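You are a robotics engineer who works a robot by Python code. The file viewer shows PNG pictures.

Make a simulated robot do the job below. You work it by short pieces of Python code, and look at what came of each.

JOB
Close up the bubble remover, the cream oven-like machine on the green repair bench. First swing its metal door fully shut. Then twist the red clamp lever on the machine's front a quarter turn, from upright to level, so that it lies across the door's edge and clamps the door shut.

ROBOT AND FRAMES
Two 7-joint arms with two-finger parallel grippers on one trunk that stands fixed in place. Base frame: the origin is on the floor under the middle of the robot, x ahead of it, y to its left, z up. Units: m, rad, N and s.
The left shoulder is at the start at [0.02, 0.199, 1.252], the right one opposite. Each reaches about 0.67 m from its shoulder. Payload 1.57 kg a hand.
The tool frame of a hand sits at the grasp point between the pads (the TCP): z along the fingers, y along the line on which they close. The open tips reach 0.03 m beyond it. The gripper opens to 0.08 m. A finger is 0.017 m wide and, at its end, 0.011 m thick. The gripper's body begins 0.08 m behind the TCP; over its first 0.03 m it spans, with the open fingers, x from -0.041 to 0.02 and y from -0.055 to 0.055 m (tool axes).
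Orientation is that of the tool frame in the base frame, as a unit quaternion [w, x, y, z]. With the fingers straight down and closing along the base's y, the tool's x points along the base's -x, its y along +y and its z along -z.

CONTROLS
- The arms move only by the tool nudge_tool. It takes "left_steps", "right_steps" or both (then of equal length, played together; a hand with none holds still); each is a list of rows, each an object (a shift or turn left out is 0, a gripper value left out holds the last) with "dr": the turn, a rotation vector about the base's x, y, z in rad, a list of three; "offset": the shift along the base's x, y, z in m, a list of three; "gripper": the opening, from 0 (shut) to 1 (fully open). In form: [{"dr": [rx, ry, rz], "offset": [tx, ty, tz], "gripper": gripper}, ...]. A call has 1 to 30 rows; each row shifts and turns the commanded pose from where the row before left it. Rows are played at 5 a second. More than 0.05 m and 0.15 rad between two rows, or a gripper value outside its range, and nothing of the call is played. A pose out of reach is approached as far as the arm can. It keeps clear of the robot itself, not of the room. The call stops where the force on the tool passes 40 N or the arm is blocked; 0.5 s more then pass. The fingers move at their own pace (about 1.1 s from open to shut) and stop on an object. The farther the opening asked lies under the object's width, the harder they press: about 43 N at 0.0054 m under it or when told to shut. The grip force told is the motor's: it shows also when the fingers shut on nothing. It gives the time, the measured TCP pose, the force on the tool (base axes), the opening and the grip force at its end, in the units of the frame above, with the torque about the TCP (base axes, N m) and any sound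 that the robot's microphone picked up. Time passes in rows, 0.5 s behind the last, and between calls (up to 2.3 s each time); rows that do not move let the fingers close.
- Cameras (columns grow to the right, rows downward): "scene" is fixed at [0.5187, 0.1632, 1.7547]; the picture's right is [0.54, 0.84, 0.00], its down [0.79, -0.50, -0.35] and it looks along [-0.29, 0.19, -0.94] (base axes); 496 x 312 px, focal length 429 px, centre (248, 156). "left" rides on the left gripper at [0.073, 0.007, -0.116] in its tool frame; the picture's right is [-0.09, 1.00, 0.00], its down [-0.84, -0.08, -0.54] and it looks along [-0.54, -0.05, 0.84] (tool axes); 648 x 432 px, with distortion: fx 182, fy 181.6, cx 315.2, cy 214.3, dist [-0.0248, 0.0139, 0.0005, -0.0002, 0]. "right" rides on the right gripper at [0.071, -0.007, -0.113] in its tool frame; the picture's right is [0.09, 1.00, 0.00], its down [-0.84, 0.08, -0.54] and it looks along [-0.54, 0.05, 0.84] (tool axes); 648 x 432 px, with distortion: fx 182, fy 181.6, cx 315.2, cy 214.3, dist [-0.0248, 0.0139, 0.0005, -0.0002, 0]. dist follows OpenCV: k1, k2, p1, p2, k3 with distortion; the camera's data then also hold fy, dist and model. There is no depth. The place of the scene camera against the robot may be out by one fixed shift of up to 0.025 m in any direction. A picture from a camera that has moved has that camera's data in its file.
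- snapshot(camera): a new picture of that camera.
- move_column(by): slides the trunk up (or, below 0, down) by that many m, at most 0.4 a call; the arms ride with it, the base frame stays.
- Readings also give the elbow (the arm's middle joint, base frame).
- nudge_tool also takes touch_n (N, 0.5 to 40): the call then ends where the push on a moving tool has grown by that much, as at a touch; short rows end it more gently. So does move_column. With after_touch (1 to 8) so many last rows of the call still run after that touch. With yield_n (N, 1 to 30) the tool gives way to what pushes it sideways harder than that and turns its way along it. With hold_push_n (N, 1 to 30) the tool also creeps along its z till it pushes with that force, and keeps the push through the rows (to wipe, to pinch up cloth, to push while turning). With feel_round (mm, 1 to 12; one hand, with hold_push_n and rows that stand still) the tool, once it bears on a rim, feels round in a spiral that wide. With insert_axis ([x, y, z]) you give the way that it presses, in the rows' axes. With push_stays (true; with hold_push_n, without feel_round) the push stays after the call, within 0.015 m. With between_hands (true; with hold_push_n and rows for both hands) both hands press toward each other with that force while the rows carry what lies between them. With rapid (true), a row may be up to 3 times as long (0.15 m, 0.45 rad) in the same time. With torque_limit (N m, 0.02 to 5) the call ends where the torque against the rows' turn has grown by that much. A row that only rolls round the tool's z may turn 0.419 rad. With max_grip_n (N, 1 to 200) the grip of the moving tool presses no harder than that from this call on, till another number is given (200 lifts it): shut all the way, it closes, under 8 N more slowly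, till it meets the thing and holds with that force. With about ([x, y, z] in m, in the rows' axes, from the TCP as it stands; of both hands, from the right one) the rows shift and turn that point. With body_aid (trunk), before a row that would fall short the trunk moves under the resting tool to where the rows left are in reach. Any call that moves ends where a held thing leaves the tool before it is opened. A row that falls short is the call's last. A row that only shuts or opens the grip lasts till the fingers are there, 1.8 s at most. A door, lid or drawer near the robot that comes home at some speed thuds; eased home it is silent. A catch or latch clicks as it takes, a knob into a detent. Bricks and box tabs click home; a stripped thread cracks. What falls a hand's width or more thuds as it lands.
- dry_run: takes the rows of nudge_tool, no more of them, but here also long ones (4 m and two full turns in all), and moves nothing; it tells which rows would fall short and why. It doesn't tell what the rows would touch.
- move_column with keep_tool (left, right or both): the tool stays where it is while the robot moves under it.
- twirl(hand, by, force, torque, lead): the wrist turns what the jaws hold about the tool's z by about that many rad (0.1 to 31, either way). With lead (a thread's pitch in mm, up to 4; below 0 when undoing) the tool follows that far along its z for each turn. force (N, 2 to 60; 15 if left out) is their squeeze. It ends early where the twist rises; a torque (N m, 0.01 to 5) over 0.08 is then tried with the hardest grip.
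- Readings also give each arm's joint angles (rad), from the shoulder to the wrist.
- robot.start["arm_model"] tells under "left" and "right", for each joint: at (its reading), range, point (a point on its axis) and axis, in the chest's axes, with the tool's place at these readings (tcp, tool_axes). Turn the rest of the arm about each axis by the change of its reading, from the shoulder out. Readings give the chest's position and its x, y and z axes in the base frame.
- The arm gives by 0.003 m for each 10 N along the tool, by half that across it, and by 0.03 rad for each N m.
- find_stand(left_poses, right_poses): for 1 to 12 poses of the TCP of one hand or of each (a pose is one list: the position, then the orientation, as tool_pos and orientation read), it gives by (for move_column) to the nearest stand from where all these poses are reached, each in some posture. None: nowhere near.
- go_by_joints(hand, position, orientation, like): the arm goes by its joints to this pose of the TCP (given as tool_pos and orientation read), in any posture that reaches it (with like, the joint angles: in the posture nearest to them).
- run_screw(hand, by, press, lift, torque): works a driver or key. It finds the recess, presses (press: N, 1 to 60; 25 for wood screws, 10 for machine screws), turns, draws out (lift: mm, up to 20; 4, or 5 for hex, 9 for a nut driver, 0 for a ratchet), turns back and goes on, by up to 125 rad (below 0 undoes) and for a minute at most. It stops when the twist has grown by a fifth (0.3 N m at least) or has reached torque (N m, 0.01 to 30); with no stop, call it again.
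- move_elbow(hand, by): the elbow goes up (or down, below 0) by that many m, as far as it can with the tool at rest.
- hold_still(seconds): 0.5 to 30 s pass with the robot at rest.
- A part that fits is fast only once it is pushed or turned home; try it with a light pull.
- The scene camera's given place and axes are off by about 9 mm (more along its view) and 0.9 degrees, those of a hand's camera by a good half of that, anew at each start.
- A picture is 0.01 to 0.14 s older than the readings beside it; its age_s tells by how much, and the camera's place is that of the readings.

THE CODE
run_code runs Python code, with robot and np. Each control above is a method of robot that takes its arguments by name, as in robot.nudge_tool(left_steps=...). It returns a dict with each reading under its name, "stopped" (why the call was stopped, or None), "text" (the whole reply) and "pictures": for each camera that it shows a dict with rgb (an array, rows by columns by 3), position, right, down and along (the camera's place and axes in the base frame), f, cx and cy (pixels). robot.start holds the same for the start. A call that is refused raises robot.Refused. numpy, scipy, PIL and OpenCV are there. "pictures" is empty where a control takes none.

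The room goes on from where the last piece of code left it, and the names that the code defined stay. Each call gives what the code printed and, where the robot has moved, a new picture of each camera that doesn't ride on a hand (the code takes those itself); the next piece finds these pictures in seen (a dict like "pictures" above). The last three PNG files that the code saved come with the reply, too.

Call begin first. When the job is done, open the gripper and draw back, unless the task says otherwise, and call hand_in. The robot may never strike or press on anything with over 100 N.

Request:
begin()

```text
The code runs in /workdir/runs/start0.
clock: 0.0
left_tool_pos: [0.2396, 0.305, 1.0784]
left_orientation: [0.0, 0.0, 1.0, -0.001]
left_wrist_force: [-0.1, -0.6, -0.5]
left_ft_torque: [0.0, 0.02, 0.01]
left_grip_width: 0.0801
left_grasp_force: 0.0
left_joint angles: [0.522, 1.328, -0.237, 2.248, 1.59, -1.932, 0.773]
left_elbow: [0.0766, 0.4312, 1.2099]
right_tool_pos: [0.2946, 0.0229, 1.1332]
right_orientation: [0.0, 0.0, 1.0, 0.0]
right_wrist_force: [0.2, -0.3, 0.1]
right_ft_torque: [-0.04, 0.0, 0.01]
right_grip_width: 0.0798
right_grasp_force: 0.0
right_joint angles: [1.564, 0.024, -1.18, 1.559, -1.583, 1.962, -1.613]
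right_elbow: [0.2615, -0.1808, 1.2581]
trunk travel left (down, up): [-0.627, 0.613]
chest position: [0.0005, -0.0005, 1.2508]
chest axes: [[1.0, 0.0, 0.0], [0.0, 1.0, 0.0], [0.0, 0.0, 1.0]]
at 0 s; pictures: scene
```

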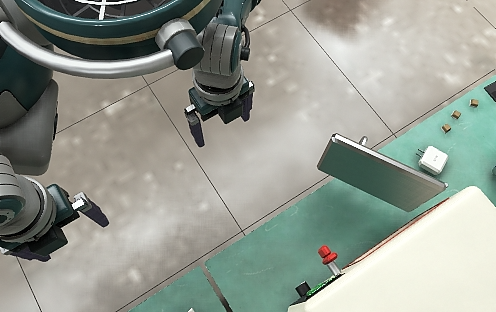

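```python
from PIL import Image
import cv2
def save(p,name,scale=1):
    im=Image.fromarray(p['rgb'])
    if scale!=1: im=im.resize((int(im.width*scale),int(im.height*scale)),Image.LANCZOS)
    im.save(name)
print(robot.start.keys())
for c in ['scene','left','right']:
    r=robot.snapshot(camera=c)
    p=r['pictures'][c]
    print(c,{k:v for k,v in p.items() if k!='rgb'})
    save(p,c+'.png',3 if c=='scene' else 2)
print(robot.start['arm_model'])
```

```text
dict_keys(['stopped', 'text', 'clock', 'left_tool_pos', 'left_orientation', 'left_wrist_force', 'left_ft_torque', 'left_grip_width', 'left_grasp_force', 'left_joint angles', 'left_elbow', 'right_tool_pos', 'right_orientation', 'right_wrist_force', 'right_ft_torque', 'right_grip_width', 'right_grasp_force', 'right_joint angles', 'right_elbow', 'trunk travel left (down, up)', 'chest position', 'chest axes', 'pictures', 'arm_model'])
scene {'position': array([0.5187, 0.1632, 1.7547]), 'right': array([0.5382, 0.8428, 0.    ]), 'down': array([ 0.7906, -0.5049, -0.3463]), 'along': array([-0.2919,  0.1864, -0.9381]), 'f': 428.6, 'cx': 248.0, 'cy': 156.0, 'age_s': 0.052}
left {'position': array([0.1665, 0.3119, 1.1936]), 'right': array([ 9.120e-02,  9.958e-01, -7.000e-04]), 'down': array([ 0.8371, -0.0763,  0.5417]), 'along': array([ 0.5394, -0.05  , -0.8405]), 'f': 182.0, 'cx': 315.2, 'cy': 214.3, 'fy': 181.6, 'dist': array([-0.0248,  0.0139,  0.0005, -0.0002,  0.    ]), 'model': 'radial', 'age_s': 0.025}
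right {'position': array([0.2233, 0.016 , 1.2449]), 'right': array([-9.150e-02,  9.958e-01, -1.000e-04]), 'down': array([0.8369, 0.077 , 0.5419]), 'along': array([ 0.5396,  0.0494, -0.8405]), 'f': 182.0, 'cx': 315.2, 'cy': 214.3, 'fy': 181.6, 'dist': array([-0.0248,  0.0139,  0.0005, -0.0002,  0.    ]), 'model': 'radial', 'age_s': 0.037}
{'left': {'at': [0.52273, 1.32889, -0.23806, 2.24851, 1.59034, -1.93225, 0.77283], 'range': [[-1.15192, 2.96706], [-0.40143, 2.56563], [-2.56563, 2.56563], [0.03491, 2.51327], [-2.86234, 2.86234], [-2.00713, 2.00713], [-3.00197, 3.00197]], 'point': [[0.02, 0.1378, 0.0], [0.02, 0.1989, 0.0], [0.0286, 0.2686, -0.0149], [0.0737, 0.4297, -0.0421], [0.1392, 0.4025, -0.0167], [0.2397, 0.3044, 0.0364], [0.2397, 0.3044, -0.0186]], 'axis': [[0.0, -1.0, 0.0], [0.8665, 0.0, 0.4992], [-0.1196, -0.9709, 0.2076], [0.2667, -0.2328, -0.9352], [-0.67, 0.6528, -0.3535], [-0.6979, -0.7162, 0.0002], [0.0001, 0.0001, 1.0]], 'slides': [False, False, False, False, False, False, False], 'tcp': [0.2397, 0.3044, -0.1736], 'tool_axes': [[-1.0, -0.0004, 0.0001], [-0.0004, 1.0, -0.0001], [-0.0001, -0.0001, -1.0]]}, 'right': {'at': [1.56434, 0.02531, -1.17949, 1.5584, -1.58284, 1.96192, -1.61199], 'range': [[-1.15192, 2.96706], [-0.40143, 2.56563], [-2.56563, 2.56563], [0.03491, 2.51327], [-2.86234, 2.86234], [-2.00713, 2.00713], [-3.00197, 3.00197]], 'point': [[0.02, -0.1378, 0.0], [0.02, -0.1989, 0.0], [0.0917, -0.2008, -0.0005], [0.2598, -0.1808, 0.0084], [0.2887, -0.1165, 0.0351], [0.2944, 0.0222, 0.0923], [0.2944, 0.0222, 0.0373]], 'axis': [[0.0, -1.0, 0.0], [-0.0065, 0.0, -1.0], [0.9997, -0.0253, -0.0065], [-0.0036, -0.3813, 0.9244], [0.0383, 0.9237, 0.3812], [-0.9991, 0.0414, 0.0002], [-0.0002, -0.0001, -1.0]], 'slides': [False, False, False, False, False, False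, False], 'tcp': [0.2944, 0.0222, -0.1177], 'tool_axes': [[-1.0, 0.0002, 0.0002], [0.0002, 1.0, -0.0001], [-0.0002, -0.0001, -1.0]]}}
at 0 s; pictures: scene.png, left.png, right.png
```

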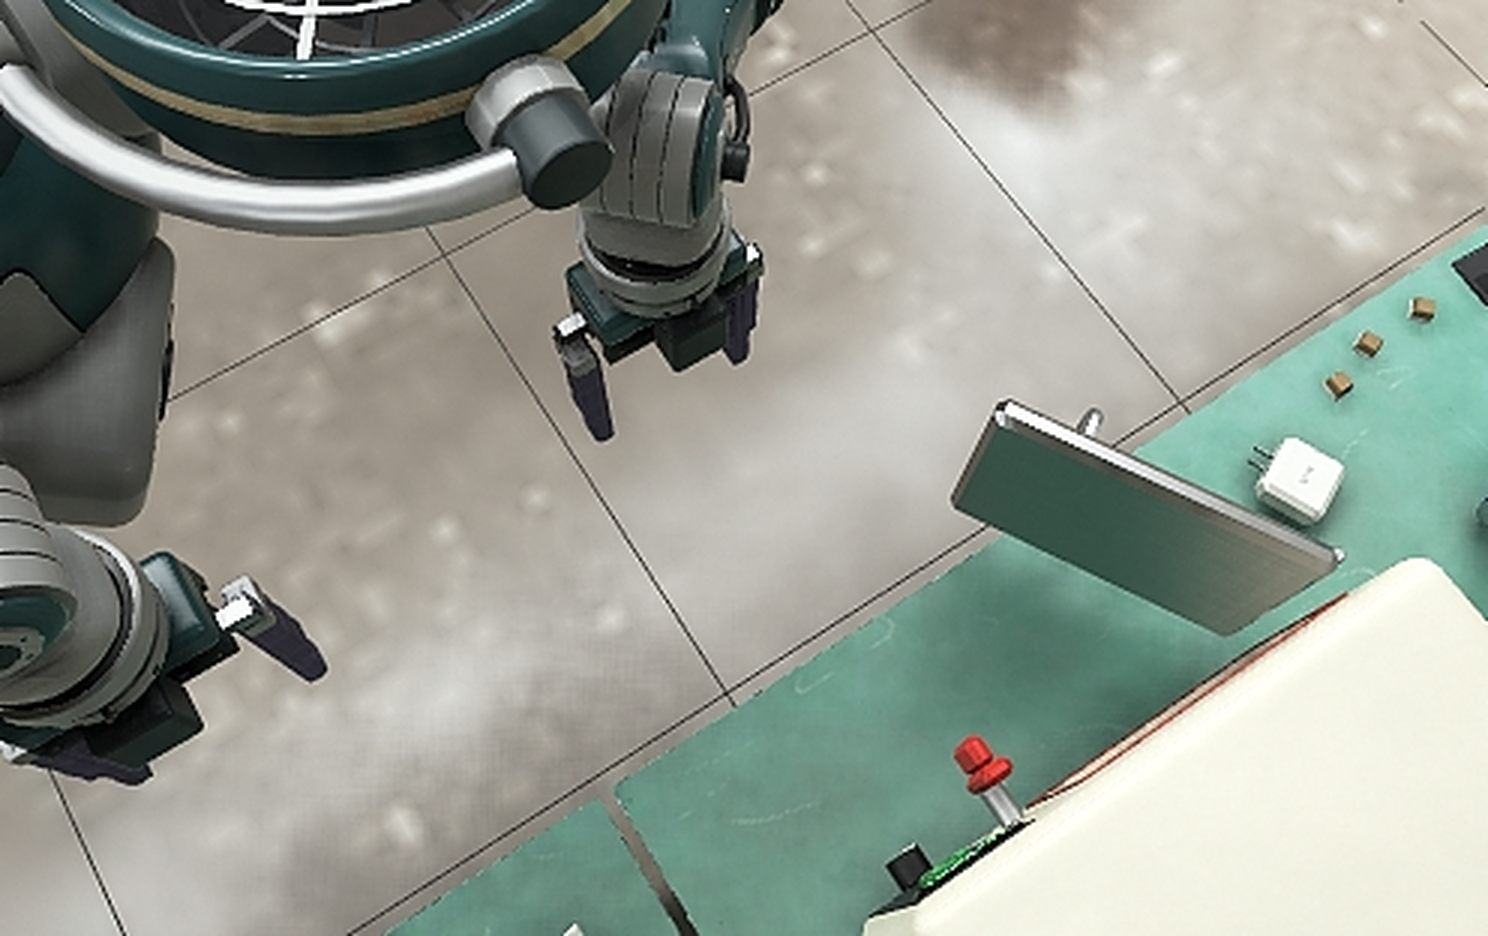

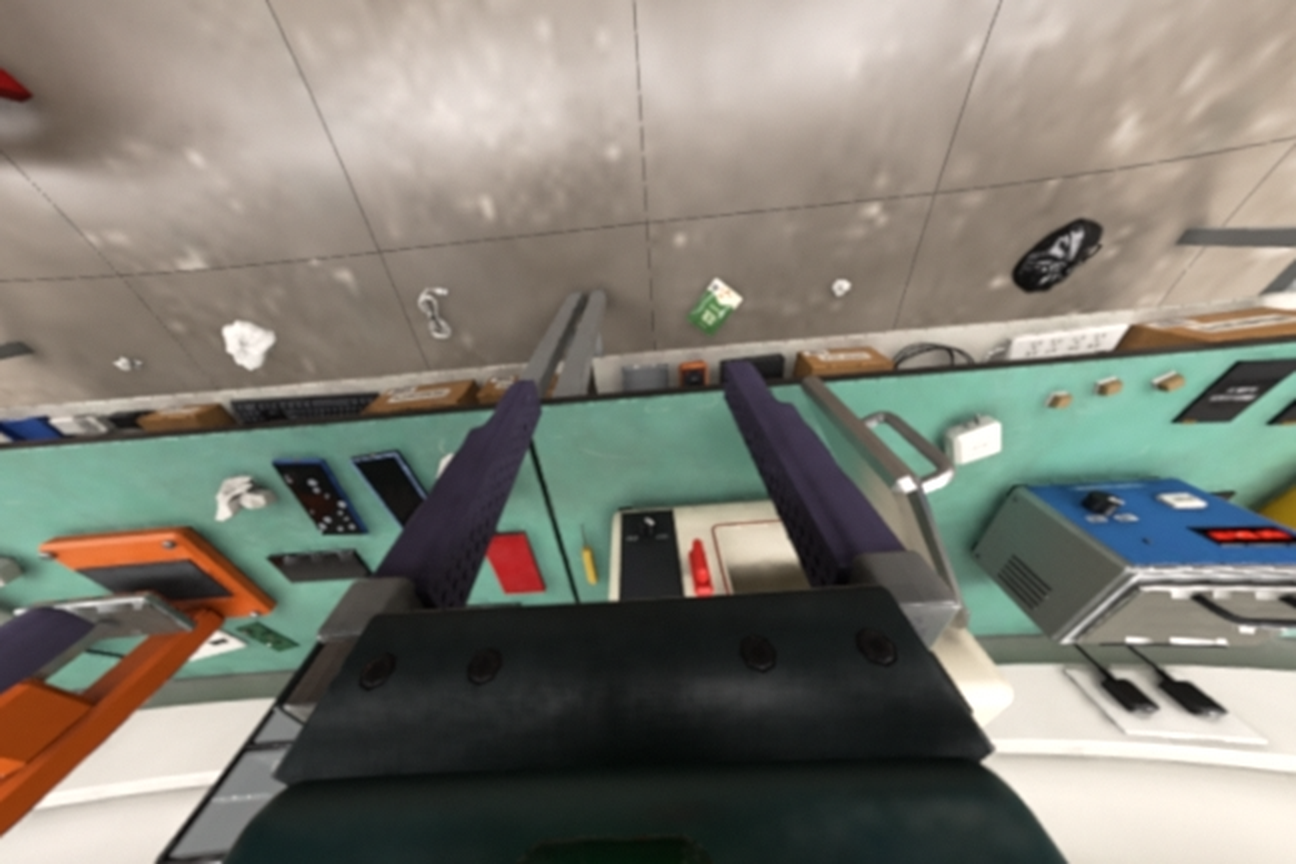

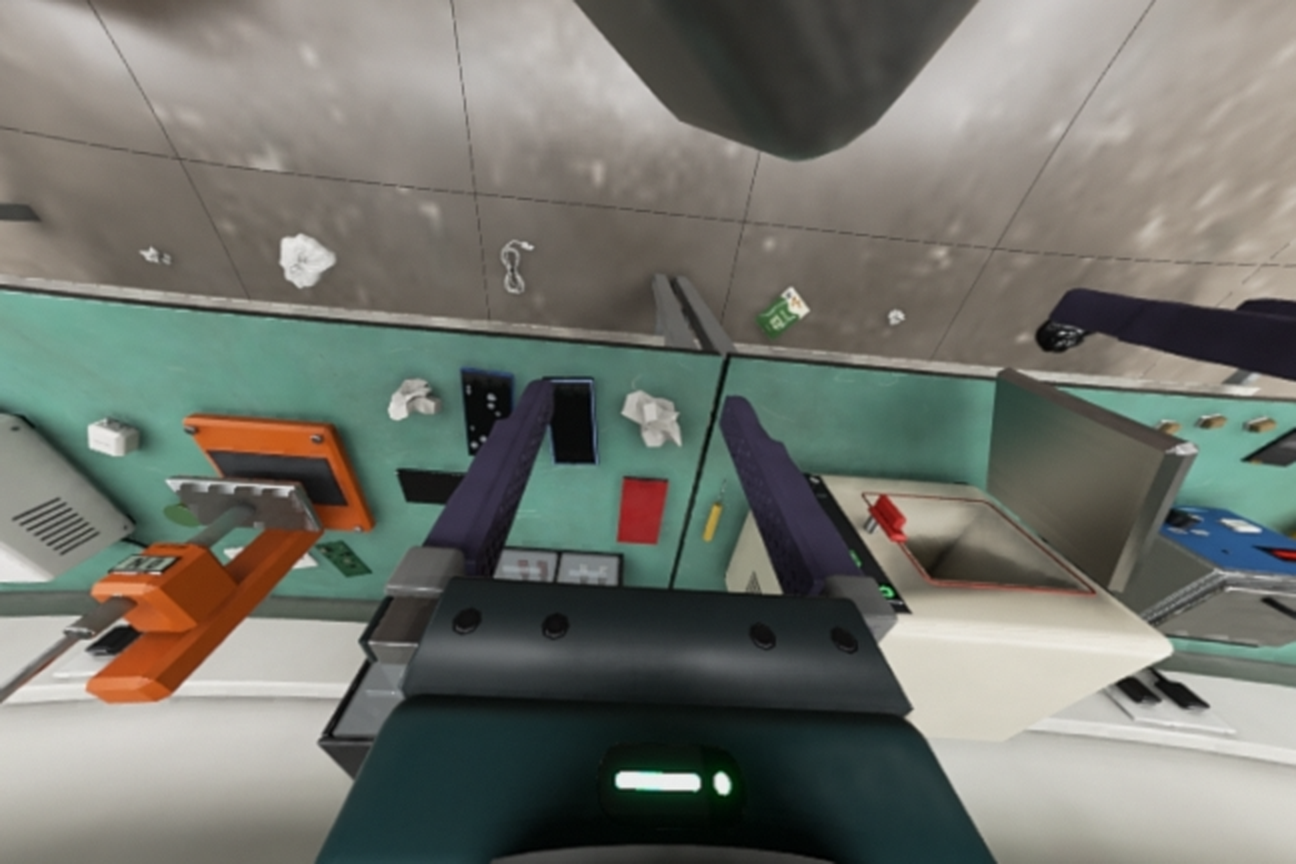

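```python
from scipy.spatial.transform import Rotation as Rot
np.set_printoptions(precision=4,suppress=True)
def ray(p,u,v):
    if 'dist' in p:
        K=np.array([[p['f'],0,p['cx']],[0,p.get('fy',p['f']),p['cy']],[0,0,1]])
        x,y=cv2.undistortPoints(np.array([[[u,v]]],float),K,np.array(p['dist'],float))[0,0]
    else:
        x,y=(u-p['cx'])/p['f'],(v-p['cy'])/p['f']
    d=np.array(p['along'])+x*np.array(p['right'])+y*np.array(p['down'])
    return np.array(p['position']),d/np.linalg.norm(d)
def proj(p,X):
    X=np.array(X,float)-p['position']
    c=np.array([X@p['right'],X@p['down'],X@p['along']])
    if 'dist' in p:
        K=np.array([[p['f'],0,p['cx']],[0,p.get('fy',p['f']),p['cy']],[0,0,1]])
        return cv2.projectPoints(c[None],np.zeros(3),np.zeros(3),K,np.array(p['dist'],float))[0][0,0]
    return np.array([p['cx']+p['f']*c[0]/c[2],p['cy']+p['f']*c[1]/c[2]])
def tri(*obs):
    A=np.zeros((3,3));b=np.zeros(3);rs=[]
    for p,u,v in obs:
        o,d=ray(p,u,v);M=np.eye(3)-np.outer(d,d);A+=M;b+=M@o;rs.append((o,M))
    X=np.linalg.solve(A,b)
    return X,np.array([np.linalg.norm(M@(X-o)) for o,M in rs])
def onplane(p,u,v,axis,val):
    o,d=ray(p,u,v);return o+d*(val-o[axis])/d[axis]
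P0={c:robot.snapshot(camera=c)['pictures'][c] for c in ['scene','left','right']}
S,L,Rr=P0['scene'],P0['left'],P0['right']
print('door top free',tri((S,1005/3,408/3),(L,905/2,485/2),(Rr,1185/2,450/2)))
print('door bot free',tri((S,955/3,500/3),(L,808/2,380/2),(Rr,1003/2,372/2)))
print('door top hinge',tri((S,1340/3,555/3),(Rr,1120/2,590/2)))
print('door bot hinge',tri((S,1225/3,635/3),(Rr,988/2,490/2)))
print('lever',tri((S,975/3,755/3),(L,700/2,565/2),(Rr,888/2,512/2)))
print('machine top corner',tri((S,1420/3,565/3),(L,1005/2,695/2),(Rr,1168/2,650/2)))
print('cap',tri((S,1338/3,385/3),(L,1060/2,400/2),(Rr,1168/2,427/2)))
print('bench corner',tri((S,615/3,785/3),(Rr,728/2,355/2)))
print('charger',tri((S,1303/3,475/3),(L,975/2,442/2)))
def crop(p,name,box,scale,rot=False):
    im=Image.fromarray(p['rgb']).crop(box)
    im=im.resize((int(im.width*scale),int(im.height*scale)),Image.BICUBIC)
    if rot: im=im.rotate(180)
    im.save(name)
crop(Rr,'r.png',(380,160,620,360),5,True)
crop(L,'l.png',(280,160,520,360),5,True)
crop(S,'s.png',(270,110,496,312),5)
```

```text
door top free (array([0.3466, 0.4727, 1.0107]), array([0.0054, 0.007 , 0.0093]))
door bot free (array([0.3462, 0.4678, 0.8549]), array([0.008 , 0.0115, 0.0089]))
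door top hinge (array([0.5314, 0.5811, 1.0076]), array([0.0053, 0.0053]))
door bot hinge (array([0.5298, 0.5614, 0.857 ]), array([0.0001, 0.0001]))
lever (array([0.5056, 0.3485, 0.9431]), array([0.0055, 0.0077, 0.0028]))
machine top corner (array([0.5582, 0.5951, 1.0527]), array([0.0027, 0.0057, 0.0063]))
cap (array([0.4223, 0.7946, 0.8113]), array([0.004 , 0.0097, 0.0084]))
bench corner (array([0.3788, 0.1462, 0.8227]), array([0.0044, 0.0044]))
charger (array([0.4635, 0.7128, 0.8231]), array([0.0043, 0.0043]))
at 0 s; pictures: r.png, l.png, s.png
```

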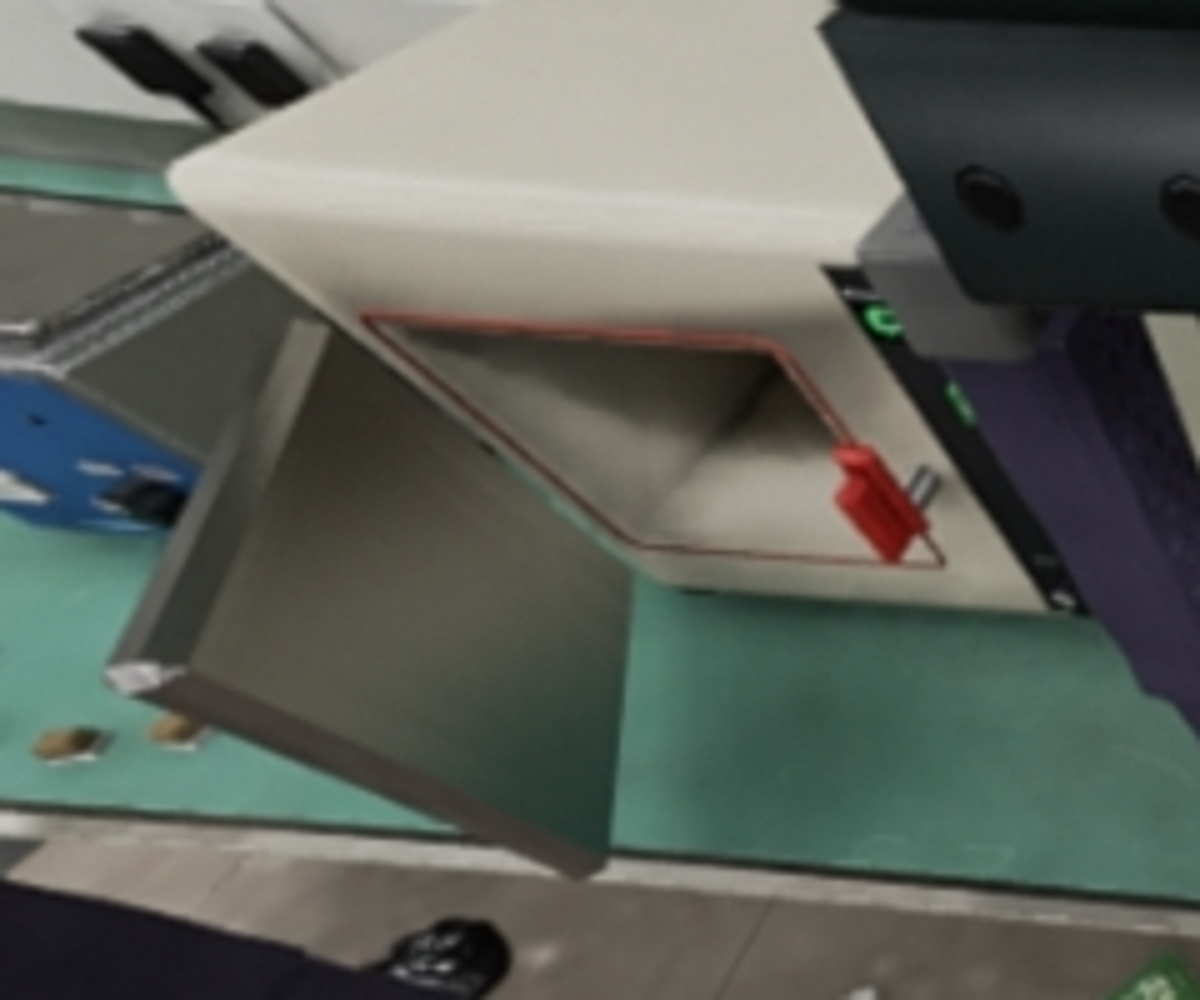

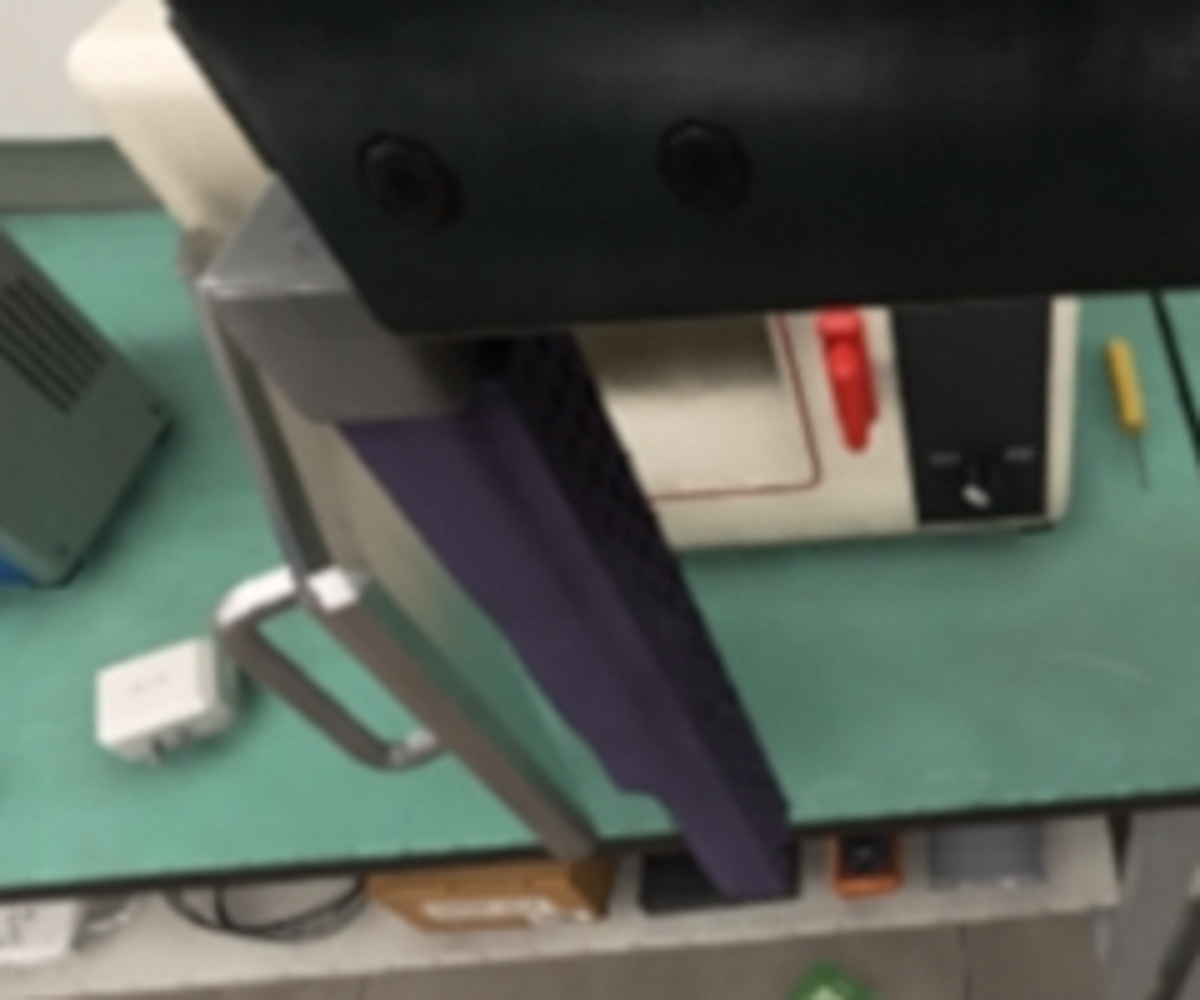

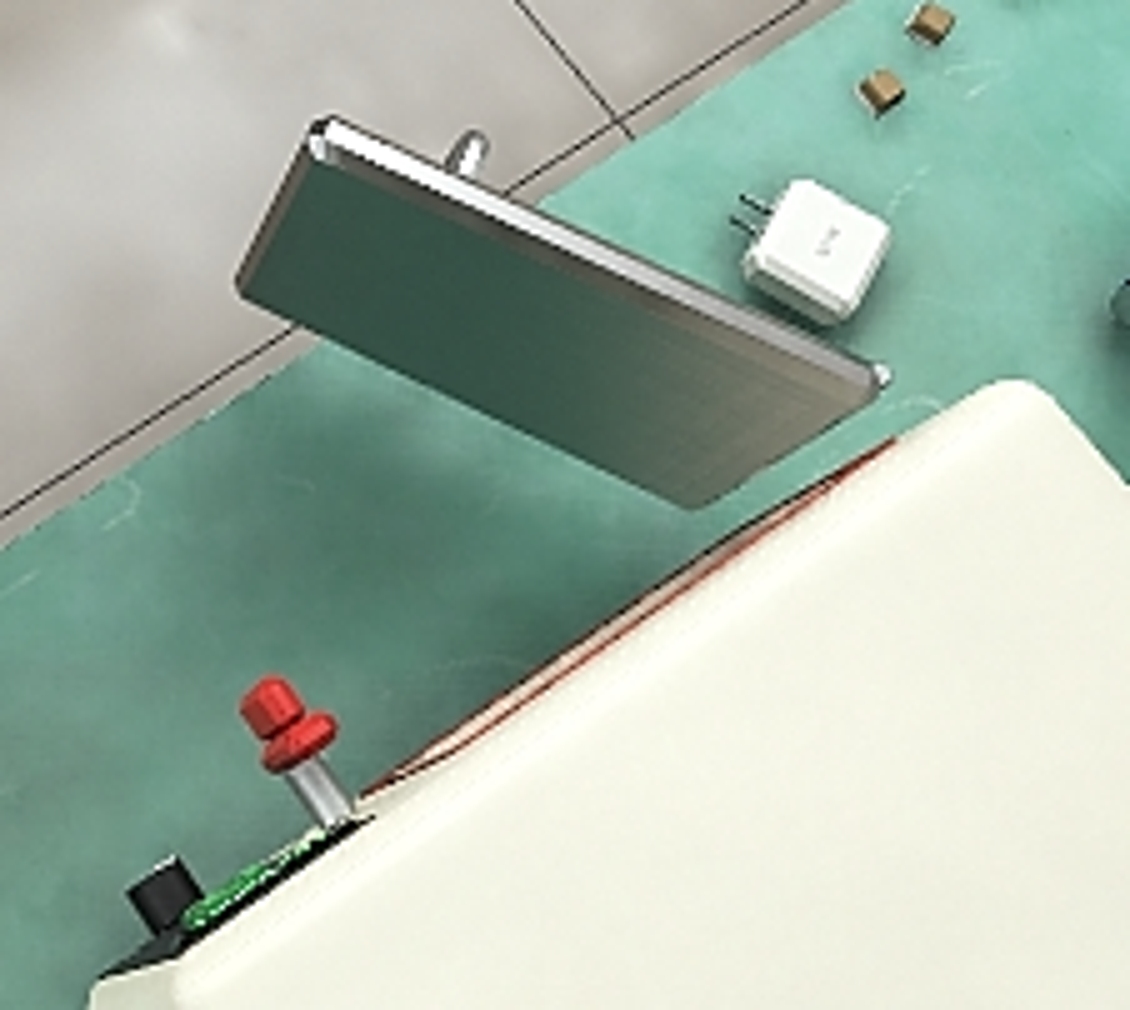

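```python
from scipy.optimize import least_squares
AM=robot.start['arm_model']
def fk(hand,q,chest=np.array([0,0,1.2508])):
    m=AM[hand];R=np.eye(3);t=np.zeros(3);pts=[]
    for i in range(7):
        p=np.array(m['point'][i]);a=np.array(m['axis'][i]);a=a/np.linalg.norm(a)
        pts.append(R@p+t+chest)
        Ri=Rot.from_rotvec(a*(q[i]-m['at'][i])).as_matrix()
        t=t+R@(p-Ri@p);R=R@Ri
    return R@np.array(m['tcp'])+t+chest, R@np.array(m['tool_axes']).T, np.array(pts)
def q2R(q): return Rot.from_quat([q[1],q[2],q[3],q[0]]).as_matrix()
def R2q(R):
    x=Rot.from_matrix(R).as_quat();return [float(x[3]),float(x[0]),float(x[1]),float(x[2])]
def frame(z,x):
    z=np.array(z,float);z/=np.linalg.norm(z);x=np.array(x,float);x-=z*(x@z);x/=np.linalg.norm(x)
    return np.array([x,np.cross(z,x),z]).T
def ik(hand,p,R,q0,chest,w=0.01):
    rg=np.array(AM[hand]['range'])
    def f(q):
        pp,RR,_=fk(hand,q,chest)
        return np.r_[(pp-p)*10,Rot.from_matrix(RR@R.T).as_rotvec()*2,w*(q-q0)]
    s=least_squares(f,np.clip(q0,rg[:,0]+.06,rg[:,1]-.06),bounds=(rg[:,0]+.05,rg[:,1]-.05))
    return s.x,np.linalg.norm(s.fun[:6])
rng=np.random.default_rng(0)
Rup=frame([1,0,0],[0,0,1])
for cz in [1.25,1.15,1.05]:
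  for p in [(0.30,0.33,0.97),(0.49,0.348,0.943)]:
    print('chest',cz,p)
    sols=[]
    for k in range(8):
        rg=np.array(AM['left']['range']);q0=rg.mean(1)+rng.normal(size=7)*np.array([.5,.5,.7,.5,1.5,1,1.5])
        q,e=ik('left',np.array(p),Rup,q0,np.array([0,0,cz]))
        if e<0.02: print('  ',q.round(2),'elbow',fk('left',q,np.array([0,0,cz]))[2][3].round(2))
print(robot.find_stand(left_poses=[[0.30,0.33,0.97]+R2q(Rup),[0.49,0.348,0.943]+R2q(Rup),[0.49,0.348,0.943]+R2q(frame([1,0,0],[0,1,0]))])['text'])
```

```text
chest 1.25 (0.3, 0.33, 0.97)
   [-0.19 -0.35  1.06  1.86  1.62 -1.09  1.45] elbow [-0.01  0.14  1.02]
   [ 0.65  1.28 -2.06  1.86 -1.36 -1.48 -0.55] elbow [0.07 0.42 1.17]
   [-0.62  0.12  0.45  1.86 -0.71  0.46 -2.11] elbow [-0.1   0.24  1.04]
   [-0.66  0.2   0.39  1.86 -0.49  0.41 -2.29] elbow [-0.1   0.26  1.05]
   [-0.14  1.29 -1.12  1.86 -1.51 -1.25 -0.58] elbow [0.02 0.42 1.16]
   [-0.41 -0.19  0.77  1.86  1.85 -0.81  1.39] elbow [-0.06  0.17  1.02]
   [2.92 1.87 2.13 1.86 1.61 1.22 2.56] elbow [0.01 0.42 1.16]
   [-0.44 -0.15  0.73  1.86  1.91 -0.75  1.37] elbow [-0.06  0.18  1.03]
chest 1.25 (0.49, 0.348, 0.943)
   [ 0.4   0.76 -0.93  1.    1.27  0.64  2.95] elbow [0.11 0.35 1.08]
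   [ 0.21  0.54 -0.29  1.    0.43  0.42 -2.95] elbow [0.09 0.32 1.05]
   [ 0.21  0.54 -0.29  1.    0.43  0.42 -2.95] elbow [0.09 0.32 1.05]
   [ 0.27  0.12  0.56  1.   -1.2   0.61 -2.07] elbow [0.1  0.24 1.03]
   [ 0.28  0.67 -0.6   1.   -2.21 -0.52 -0.07] elbow [0.1  0.34 1.07]
   [ 0.88  0.81 -1.94  1.   -1.22 -1.01 -0.18] elbow [0.15 0.36 1.13]
   [ 0.57 -0.11  1.3   1.    1.21 -1.01  1.08] elbow [0.16 0.2  1.05]
   [ 0.41 -0.03  0.94  1.    1.52 -0.83  1.12] elbow [0.13 0.21 1.04]
chest 1.15 (0.3, 0.33, 0.97)
   [-1.07  0.77  0.38  2.31  1.55  0.4   2.36] elbow [-0.11  0.37  1.05]
   [-0.73  0.17  0.59  2.32 -1.52  0.33 -1.1 ] elbow [-0.12  0.25  0.96]
   [-0.17  1.7  -1.07  2.32 -1.32 -1.34 -0.65] elbow [0.03 0.44 1.16]
   [-0.18 -0.35  1.06  2.31  1.39 -1.12  1.96] elbow [-0.01  0.14  0.92]
   [-0.89  0.45  0.47  2.31  0.41  0.04 -2.91] elbow [-0.13  0.31  1.  ]
   [-0.87  0.4   0.49  2.32 -0.81  0.05 -1.72] elbow [-0.13  0.3   0.99]
   [-0.27  1.71 -0.98  2.32 -1.32 -1.36 -0.65] elbow [0.04 0.44 1.16]
   [-0.    1.69 -1.22  2.32 -1.33 -1.32 -0.66] elbow [0.03 0.44 1.15]
chest 1.15 (0.49, 0.348, 0.943)
   [ 0.07  0.68 -0.1   1.56  2.17  0.07  1.66] elbow [0.06 0.35 0.96]
   [ 0.12  0.27  0.34  1.56 -1.86  0.38 -1.04] elbow [0.07 0.27 0.93]
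   [ 0.2   0.96 -0.52  1.56 -1.28 -0.37 -0.87] elbow [0.07 0.39 1.01]
   [ 0.06  0.59  0.    1.56  0.78 -0.06  2.95] elbow [0.06 0.33 0.95]
   [ 0.06  0.65 -0.06  1.56 -0.55 -0.05 -1.94] elbow [0.06 0.34 0.96]
   [ 0.65  1.15 -1.23  1.56 -1.17 -0.66 -0.66] elbow [0.1  0.41 1.06]
   [ 0.49  1.11 -1.    1.56 -1.21 -0.59 -0.71] elbow [0.09 0.4  1.05]
   [ 0.06  0.61 -0.02  1.56 -2.81  0.04  0.28] elbow [0.06 0.34 0.96]
chest 1.05 (0.3, 0.33, 0.97)
chest 1.05 (0.49, 0.348, 0.943)
   [ 0.24  0.3   0.39  1.86 -2.39  0.69 -0.43] elbow [0.1  0.28 0.84]
   [ 0.12  0.78  0.04  1.86 -2.81  0.39  0.47] elbow [0.07 0.37 0.88]
   [ 0.12  0.78  0.04  1.86 -2.81  0.39  0.47] elbow [0.07 0.37 0.88]
   [ 1.65  1.34 -2.12  1.86 -0.75 -0.69 -0.81] elbow [0.1  0.43 1.04]
   [ 0.31  1.22 -0.51  1.85  2.63  0.44  1.73] elbow [0.07 0.42 0.97]
   [ 0.18  1.08 -0.26  1.85 -0.28 -0.38 -1.78] elbow [0.07 0.41 0.94]
   [ 0.28  1.2  -0.46  1.86 -0.48 -0.43 -1.47] elbow [0.07 0.42 0.96]
   [ 0.75  1.35 -1.08  1.86 -0.67 -0.55 -1.09] elbow [0.08 0.43 1.  ]
by: -0.1
at 0 s; pictures: scene
```

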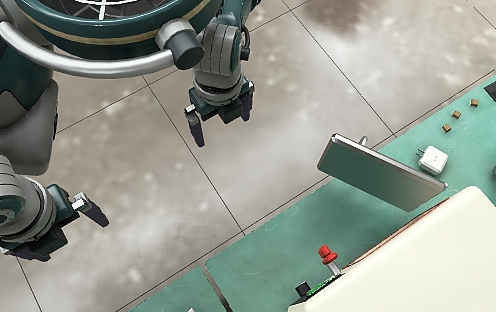

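```python
qL=np.array(robot.start['left_joint angles'])
ch=np.array([0,0,1.2508])
def pitched(deg,yaw=0):
    a=np.radians(deg);y=np.radians(yaw)
    return frame([np.cos(a)*np.cos(y),np.cos(a)*np.sin(y),-np.sin(a)],[np.sin(a)*np.cos(y),np.sin(a)*np.sin(y),np.cos(a)])
for p,pd in [((0.33,0.30,1.10),15),((0.36,0.30,1.12),15)]:
    qt,e=ik('left',np.array(p),pitched(pd),np.array([0.5,1.4,-1.2,2.0,-1.3,-1.2,-0.6]),ch)
    print(qt.round(2),e)
    for s in np.linspace(0,1,11):
        pp,RR,pts=fk('left',qL+(qt-qL)*s,ch)
        print(round(s,1),pp.round(3),'cam',(pp+RR@[0.073,0,-0.116]).round(3),'wrist',pts[5].round(3))
```

```text
[ 0.53  1.8  -1.34  2.46 -0.85 -0.84 -0.89] 0.21662781244621968
0.0 [0.24  0.304 1.077] cam [0.167 0.304 1.193] wrist [0.24  0.304 1.287]
0.1 [0.268 0.332 1.064] cam [0.181 0.324 1.169] wrist [0.239 0.3   1.269]
0.2 [0.294 0.36  1.059] cam [0.194 0.348 1.152] wrist [0.237 0.297 1.251]
0.3 [0.317 0.384 1.062] cam [0.208 0.373 1.145] wrist [0.232 0.297 1.233]
0.4 [0.337 0.401 1.071] cam [0.223 0.395 1.147] wrist [0.224 0.298 1.215]
0.5 [0.353 0.408 1.083] cam [0.237 0.409 1.156] wrist [0.214 0.3   1.198]
0.6 [0.364 0.404 1.095] cam [0.25  0.412 1.17 ] wrist [0.202 0.303 1.182]
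0.7 [0.37  0.39  1.103] cam [0.259 0.402 1.183] wrist [0.188 0.308 1.168]
0.8 [0.368 0.368 1.106] cam [0.262 0.381 1.192] wrist [0.172 0.313 1.156]
0.9 [0.358 0.34  1.101] cam [0.258 0.351 1.194] wrist [0.154 0.318 1.146]
1.0 [0.34  0.31  1.091] cam [0.243 0.317 1.188] wrist [0.135 0.322 1.137]
[ 0.57  1.77 -1.14  2.46 -0.49 -0.77 -1.13] 0.13941121178760077
0.0 [0.24  0.304 1.077] cam [0.167 0.304 1.193] wrist [0.24  0.304 1.287]
0.1 [0.269 0.325 1.067] cam [0.181 0.323 1.172] wrist [0.239 0.3   1.274]
0.2 [0.296 0.346 1.065] cam [0.196 0.345 1.159] wrist [0.236 0.298 1.26 ]
0.3 [0.321 0.365 1.069] cam [0.213 0.368 1.154] wrist [0.232 0.296 1.246]
0.4 [0.342 0.378 1.078] cam [0.231 0.388 1.157] wrist [0.227 0.297 1.233]
0.5 [0.36  0.385 1.09 ] cam [0.249 0.401 1.168] wrist [0.22  0.298 1.22 ]
0.6 [0.374 0.383 1.103] cam [0.265 0.403 1.184] wrist [0.212 0.3   1.207]
0.7 [0.382 0.372 1.113] cam [0.278 0.394 1.2  ] wrist [0.202 0.303 1.196]
0.8 [0.384 0.355 1.12 ] cam [0.285 0.374 1.212] wrist [0.191 0.306 1.185]
0.9 [0.38  0.332 1.121] cam [0.284 0.345 1.218] wrist [0.178 0.31  1.175]
1.0 [0.368 0.307 1.115] cam [0.274 0.311 1.214] wrist [0.165 0.314 1.167]
at 0 s; pictures: none, as the robot has not moved
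```

```python
def show(r,hand='left'):
    print('stopped:',r['stopped'],'| pos',np.round(r[hand+'_tool_pos'],4),'quat',r[hand+'_orientation'],'F',r[hand+'_wrist_force'],'T',r[hand+'_ft_torque'],'w',r[hand+'_grip_width'],'gf',r[hand+'_grasp_force'],'\n q',r[hand+'_joint angles'],'elbow',r[hand+'_elbow'],'chest',r['chest position'])
    for l in r['text'].split('\n'):
        if 'sound' in l.lower() or 'short' in l.lower() or 'heard' in l.lower(): print('  >>',l)
r=robot.move_column(by=0.08);show(r)
ch=np.array(r['chest position'])
tp=np.array([0.34,0.34,1.10]);TR=pitched(20)
qt,e=ik('left',tp,TR,np.array([0.5,1.4,-1.2,2.0,-1.3,-1.2,-0.6]),ch)
print(qt.round(2),e)
qL=np.array(r['left_joint angles'])
for s in np.linspace(0,1,11):
    pp,RR,pts=fk('left',qL+(qt-qL)*s,ch)
    print(round(s,1),pp.round(3),'wrist',pts[5].round(3),'elbow',pts[3].round(3))
```

```text
stopped: the arm was blocked (arm near the robot's body); the commanded pose is now the measured one | pos [0.2397 0.304  1.0832] quat [0.0, 0.0, 1.0, -0.001] F [-0.2, 0.2, 0.0] T [-0.02, 0.0, 0.0] w 0.0801 gf 0.0 
 q [0.538, 1.328, -0.236, 2.25, 1.6, -1.944, 0.777] elbow [0.0744, 0.4276, 1.2134] chest [0.0009, 0.0003, 1.2538]
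[ 0.29  1.98 -1.04  2.46 -0.66 -0.74 -0.83] 0.00016524228915074183
0.0 [0.24  0.305 1.084] wrist [0.24  0.304 1.294] elbow [0.075 0.43  1.212]
0.1 [0.267 0.333 1.072] wrist [0.238 0.303 1.278] elbow [0.067 0.433 1.222]
0.2 [0.292 0.363 1.069] wrist [0.235 0.302 1.262] elbow [0.06  0.436 1.233]
0.3 [0.313 0.39  1.074] wrist [0.23  0.304 1.246] elbow [0.052 0.438 1.243]
0.4 [0.332 0.41  1.085] wrist [0.222 0.306 1.231] elbow [0.045 0.439 1.255]
0.5 [0.347 0.42  1.099] wrist [0.213 0.31  1.217] elbow [0.038 0.439 1.266]
0.6 [0.359 0.419 1.111] wrist [0.202 0.315 1.204] elbow [0.032 0.438 1.278]
0.7 [0.366 0.408 1.12 ] wrist [0.189 0.321 1.193] elbow [0.026 0.437 1.291]
0.8 [0.365 0.389 1.121] wrist [0.175 0.327 1.184] elbow [0.021 0.435 1.303]
0.9 [0.357 0.365 1.114] wrist [0.159 0.334 1.177] elbow [0.016 0.432 1.316]
1.0 [0.34 0.34 1.1 ] wrist [0.143 0.34  1.172] elbow [0.012 0.428 1.329]
at 1 s; pictures: scene
```

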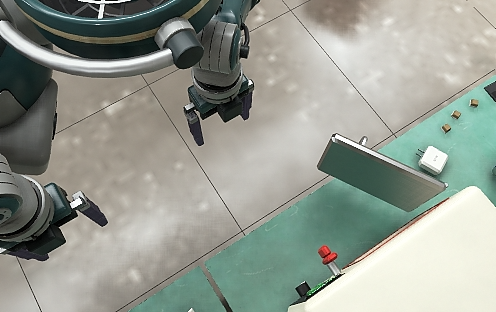

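```python
print(r['text'])
print(robot.dry_run(right_steps=[{'offset':[0.0,-0.04,-0.005]}]*4)['text'])
print(robot.dry_run(left_steps=[{'offset':[0.02,0.0,0.0]}]*3)['text'])
```

```text
clock: 0.9
left_tool_pos: [0.2397, 0.304, 1.0832]
left_orientation: [0.0, 0.0, 1.0, -0.001]
left_wrist_force: [-0.2, 0.2, 0.0]
left_ft_torque: [-0.02, 0.0, 0.0]
left_grip_width: 0.0801
left_grasp_force: 0.0
left_joint angles: [0.538, 1.328, -0.236, 2.25, 1.6, -1.944, 0.777]
left_elbow: [0.0744, 0.4276, 1.2134]
right_tool_pos: [0.2951, 0.0218, 1.1393]
right_orientation: [0.001, 0.0, 1.0, 0.0]
right_wrist_force: [0.1, 0.0, 0.8]
right_ft_torque: [0.01, 0.04, -0.02]
right_grip_width: 0.0798
right_grasp_force: 0.2
right_joint angles: [1.573, 0.024, -1.175, 1.555, -1.576, 1.967, -1.611]
right_elbow: [0.2604, -0.1815, 1.2596]
trunk travel left (down, up): [-0.629, 0.611]
chest position: [0.0009, 0.0003, 1.2538]
chest axes: [[1.0, 0.0, 0.0002], [0.0, 1.0, 0.0001], [-0.0002, -0.0001, 1.0]]
stops so far: 1
stopped: the arm was blocked (arm near the robot's body); the commanded pose is now the measured one
right hand would fall short: row 4 (row 4: the arm would meet the robot's body; short by 0.037 m and 0.0 rad; the last pose is in reach with the trunk moved by 0.05 m; with body_aid the robot looks for a place from which the rows are in reach)
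every row is in reach
at 1 s; pictures: scene
```

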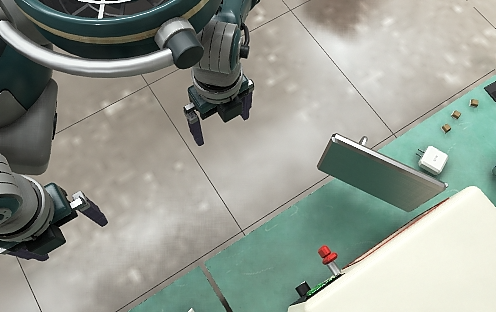

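```python
for o in [[0.0,-0.03,-0.02],[0.01,-0.03,-0.015],[0.005,-0.01,-0.02]]:
    print(o,robot.dry_run(right_steps=[{'offset':o}]*4)['text'])
```

```text
[0.0, -0.03, -0.02] every row is in reach
[0.01, -0.03, -0.015] every row is in reach
[0.005, -0.01, -0.02] every row is in reach
at 1 s; pictures: scene
```

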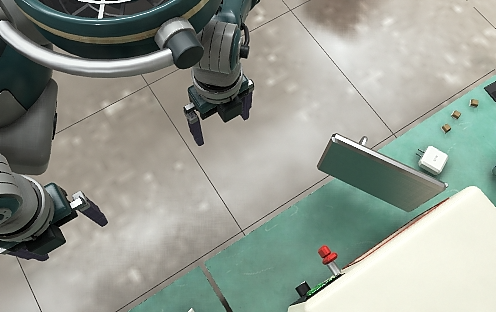

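```python
r=robot.nudge_tool(right_steps=[{'offset':[0.002,-0.008,-0.010]}]*7);show(r,'right')
if r['stopped'] is None:
    r=robot.move_column(by=0.08);show(r);show(r,'right')
```

```text
stopped: stopped in row 2 (right hand): the arm was blocked; the commanded pose is now the measured one | pos [0.2946 0.0188 1.1347] quat [0.0, 0.0, 1.0, 0.0] F [-0.1, -0.3, -1.7] T [0.03, 0.01, 0.02] w 0.0798 gf 0.0 
 q [1.593, 0.045, -1.201, 1.564, -1.548, 1.943, -1.614] elbow [0.2617, -0.1867, 1.2658] chest [0.0001, 0.0004, 1.2495]
at 2 s; hardest press of base, trunk or arm so far: 42 N; pictures: scene
```

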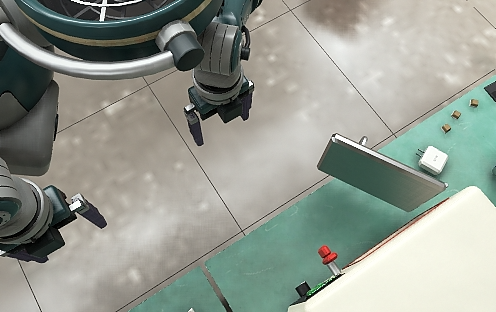

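```python
print(r['text'])
P1={c:robot.snapshot(camera=c)['pictures'][c] for c in ['scene','left','right']}
crop(P1['scene'],'s.png',(0,0,280,312),4)
save(P1['left'],'l.png',2);save(P1['right'],'r.png',2)
for h in ['left','right']:
    pp,RR,pts=fk(h,np.array(r[h+'_joint angles']),np.array(r['chest position']))
    print(h,pts.round(3),[proj(P1['scene'],x).round() for x in pts])
```

```text
clock: 1.7
left_tool_pos: [0.238, 0.3032, 1.0796]
left_orientation: [-0.006, 0.001, 1.0, -0.001]
left_wrist_force: [-0.2, 0.3, -0.5]
left_ft_torque: [0.04, -0.02, 0.0]
left_grip_width: 0.0801
left_grasp_force: 0.1
left_joint angles: [0.557, 1.316, -0.244, 2.241, 1.609, -1.965, 0.778]
left_elbow: [0.0758, 0.429, 1.2053]
right_tool_pos: [0.2946, 0.0188, 1.1347]
right_orientation: [0.0, 0.0, 1.0, 0.0]
right_wrist_force: [-0.1, -0.3, -1.7]
right_ft_torque: [0.03, 0.01, 0.02]
right_grip_width: 0.0798
right_grasp_force: 0.0
right_joint angles: [1.593, 0.045, -1.201, 1.564, -1.548, 1.943, -1.614]
right_elbow: [0.2617, -0.1867, 1.2658]
right joints allow a turn about the tool's z of: [2.094, -1.396]
the left wrist leant on something, up to 43 N
trunk travel left (down, up): [-0.624, 0.616]
chest position: [0.0001, 0.0004, 1.2495]
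chest axes: [[1.0, 0.0, 0.0], [0.0, 1.0, 0.0], [0.0, 0.0, 1.0]]
hardest press of base, trunk or arm so far: 42 N
stops so far: 2
stopped in row 2 (right hand): the arm was blocked; the commanded pose is now the measured one
left [[0.02  0.138 1.25 ]
 [0.02  0.199 1.25 ]
 [0.03  0.269 1.234]
 [0.077 0.429 1.207]
 [0.142 0.402 1.234]
 [0.241 0.305 1.291]
 [0.24  0.305 1.236]] [array([46., 12.]), array([85., -7.]), array([133., -15.]), array([240., -26.]), array([247.,  -3.]), array([224.,  53.]), array([226.,  75.])]
right [[ 0.02  -0.137  1.25 ]
 [ 0.02  -0.198  1.25 ]
 [ 0.092 -0.202  1.251]
 [ 0.26  -0.185  1.264]
 [ 0.289 -0.12   1.29 ]
 [ 0.295  0.019  1.345]
 [ 0.295  0.019  1.29 ]] [array([-149.,  105.]), array([-197.,  128.]), array([-187.,  173.]), array([-146.,  284.]), array([-98., 273.]), array([  3., 194.]), array([ 30., 207.])]
at 2 s; hardest press of base, trunk or arm so far: 42 N; pictures: s.png, l.png, r.png
```

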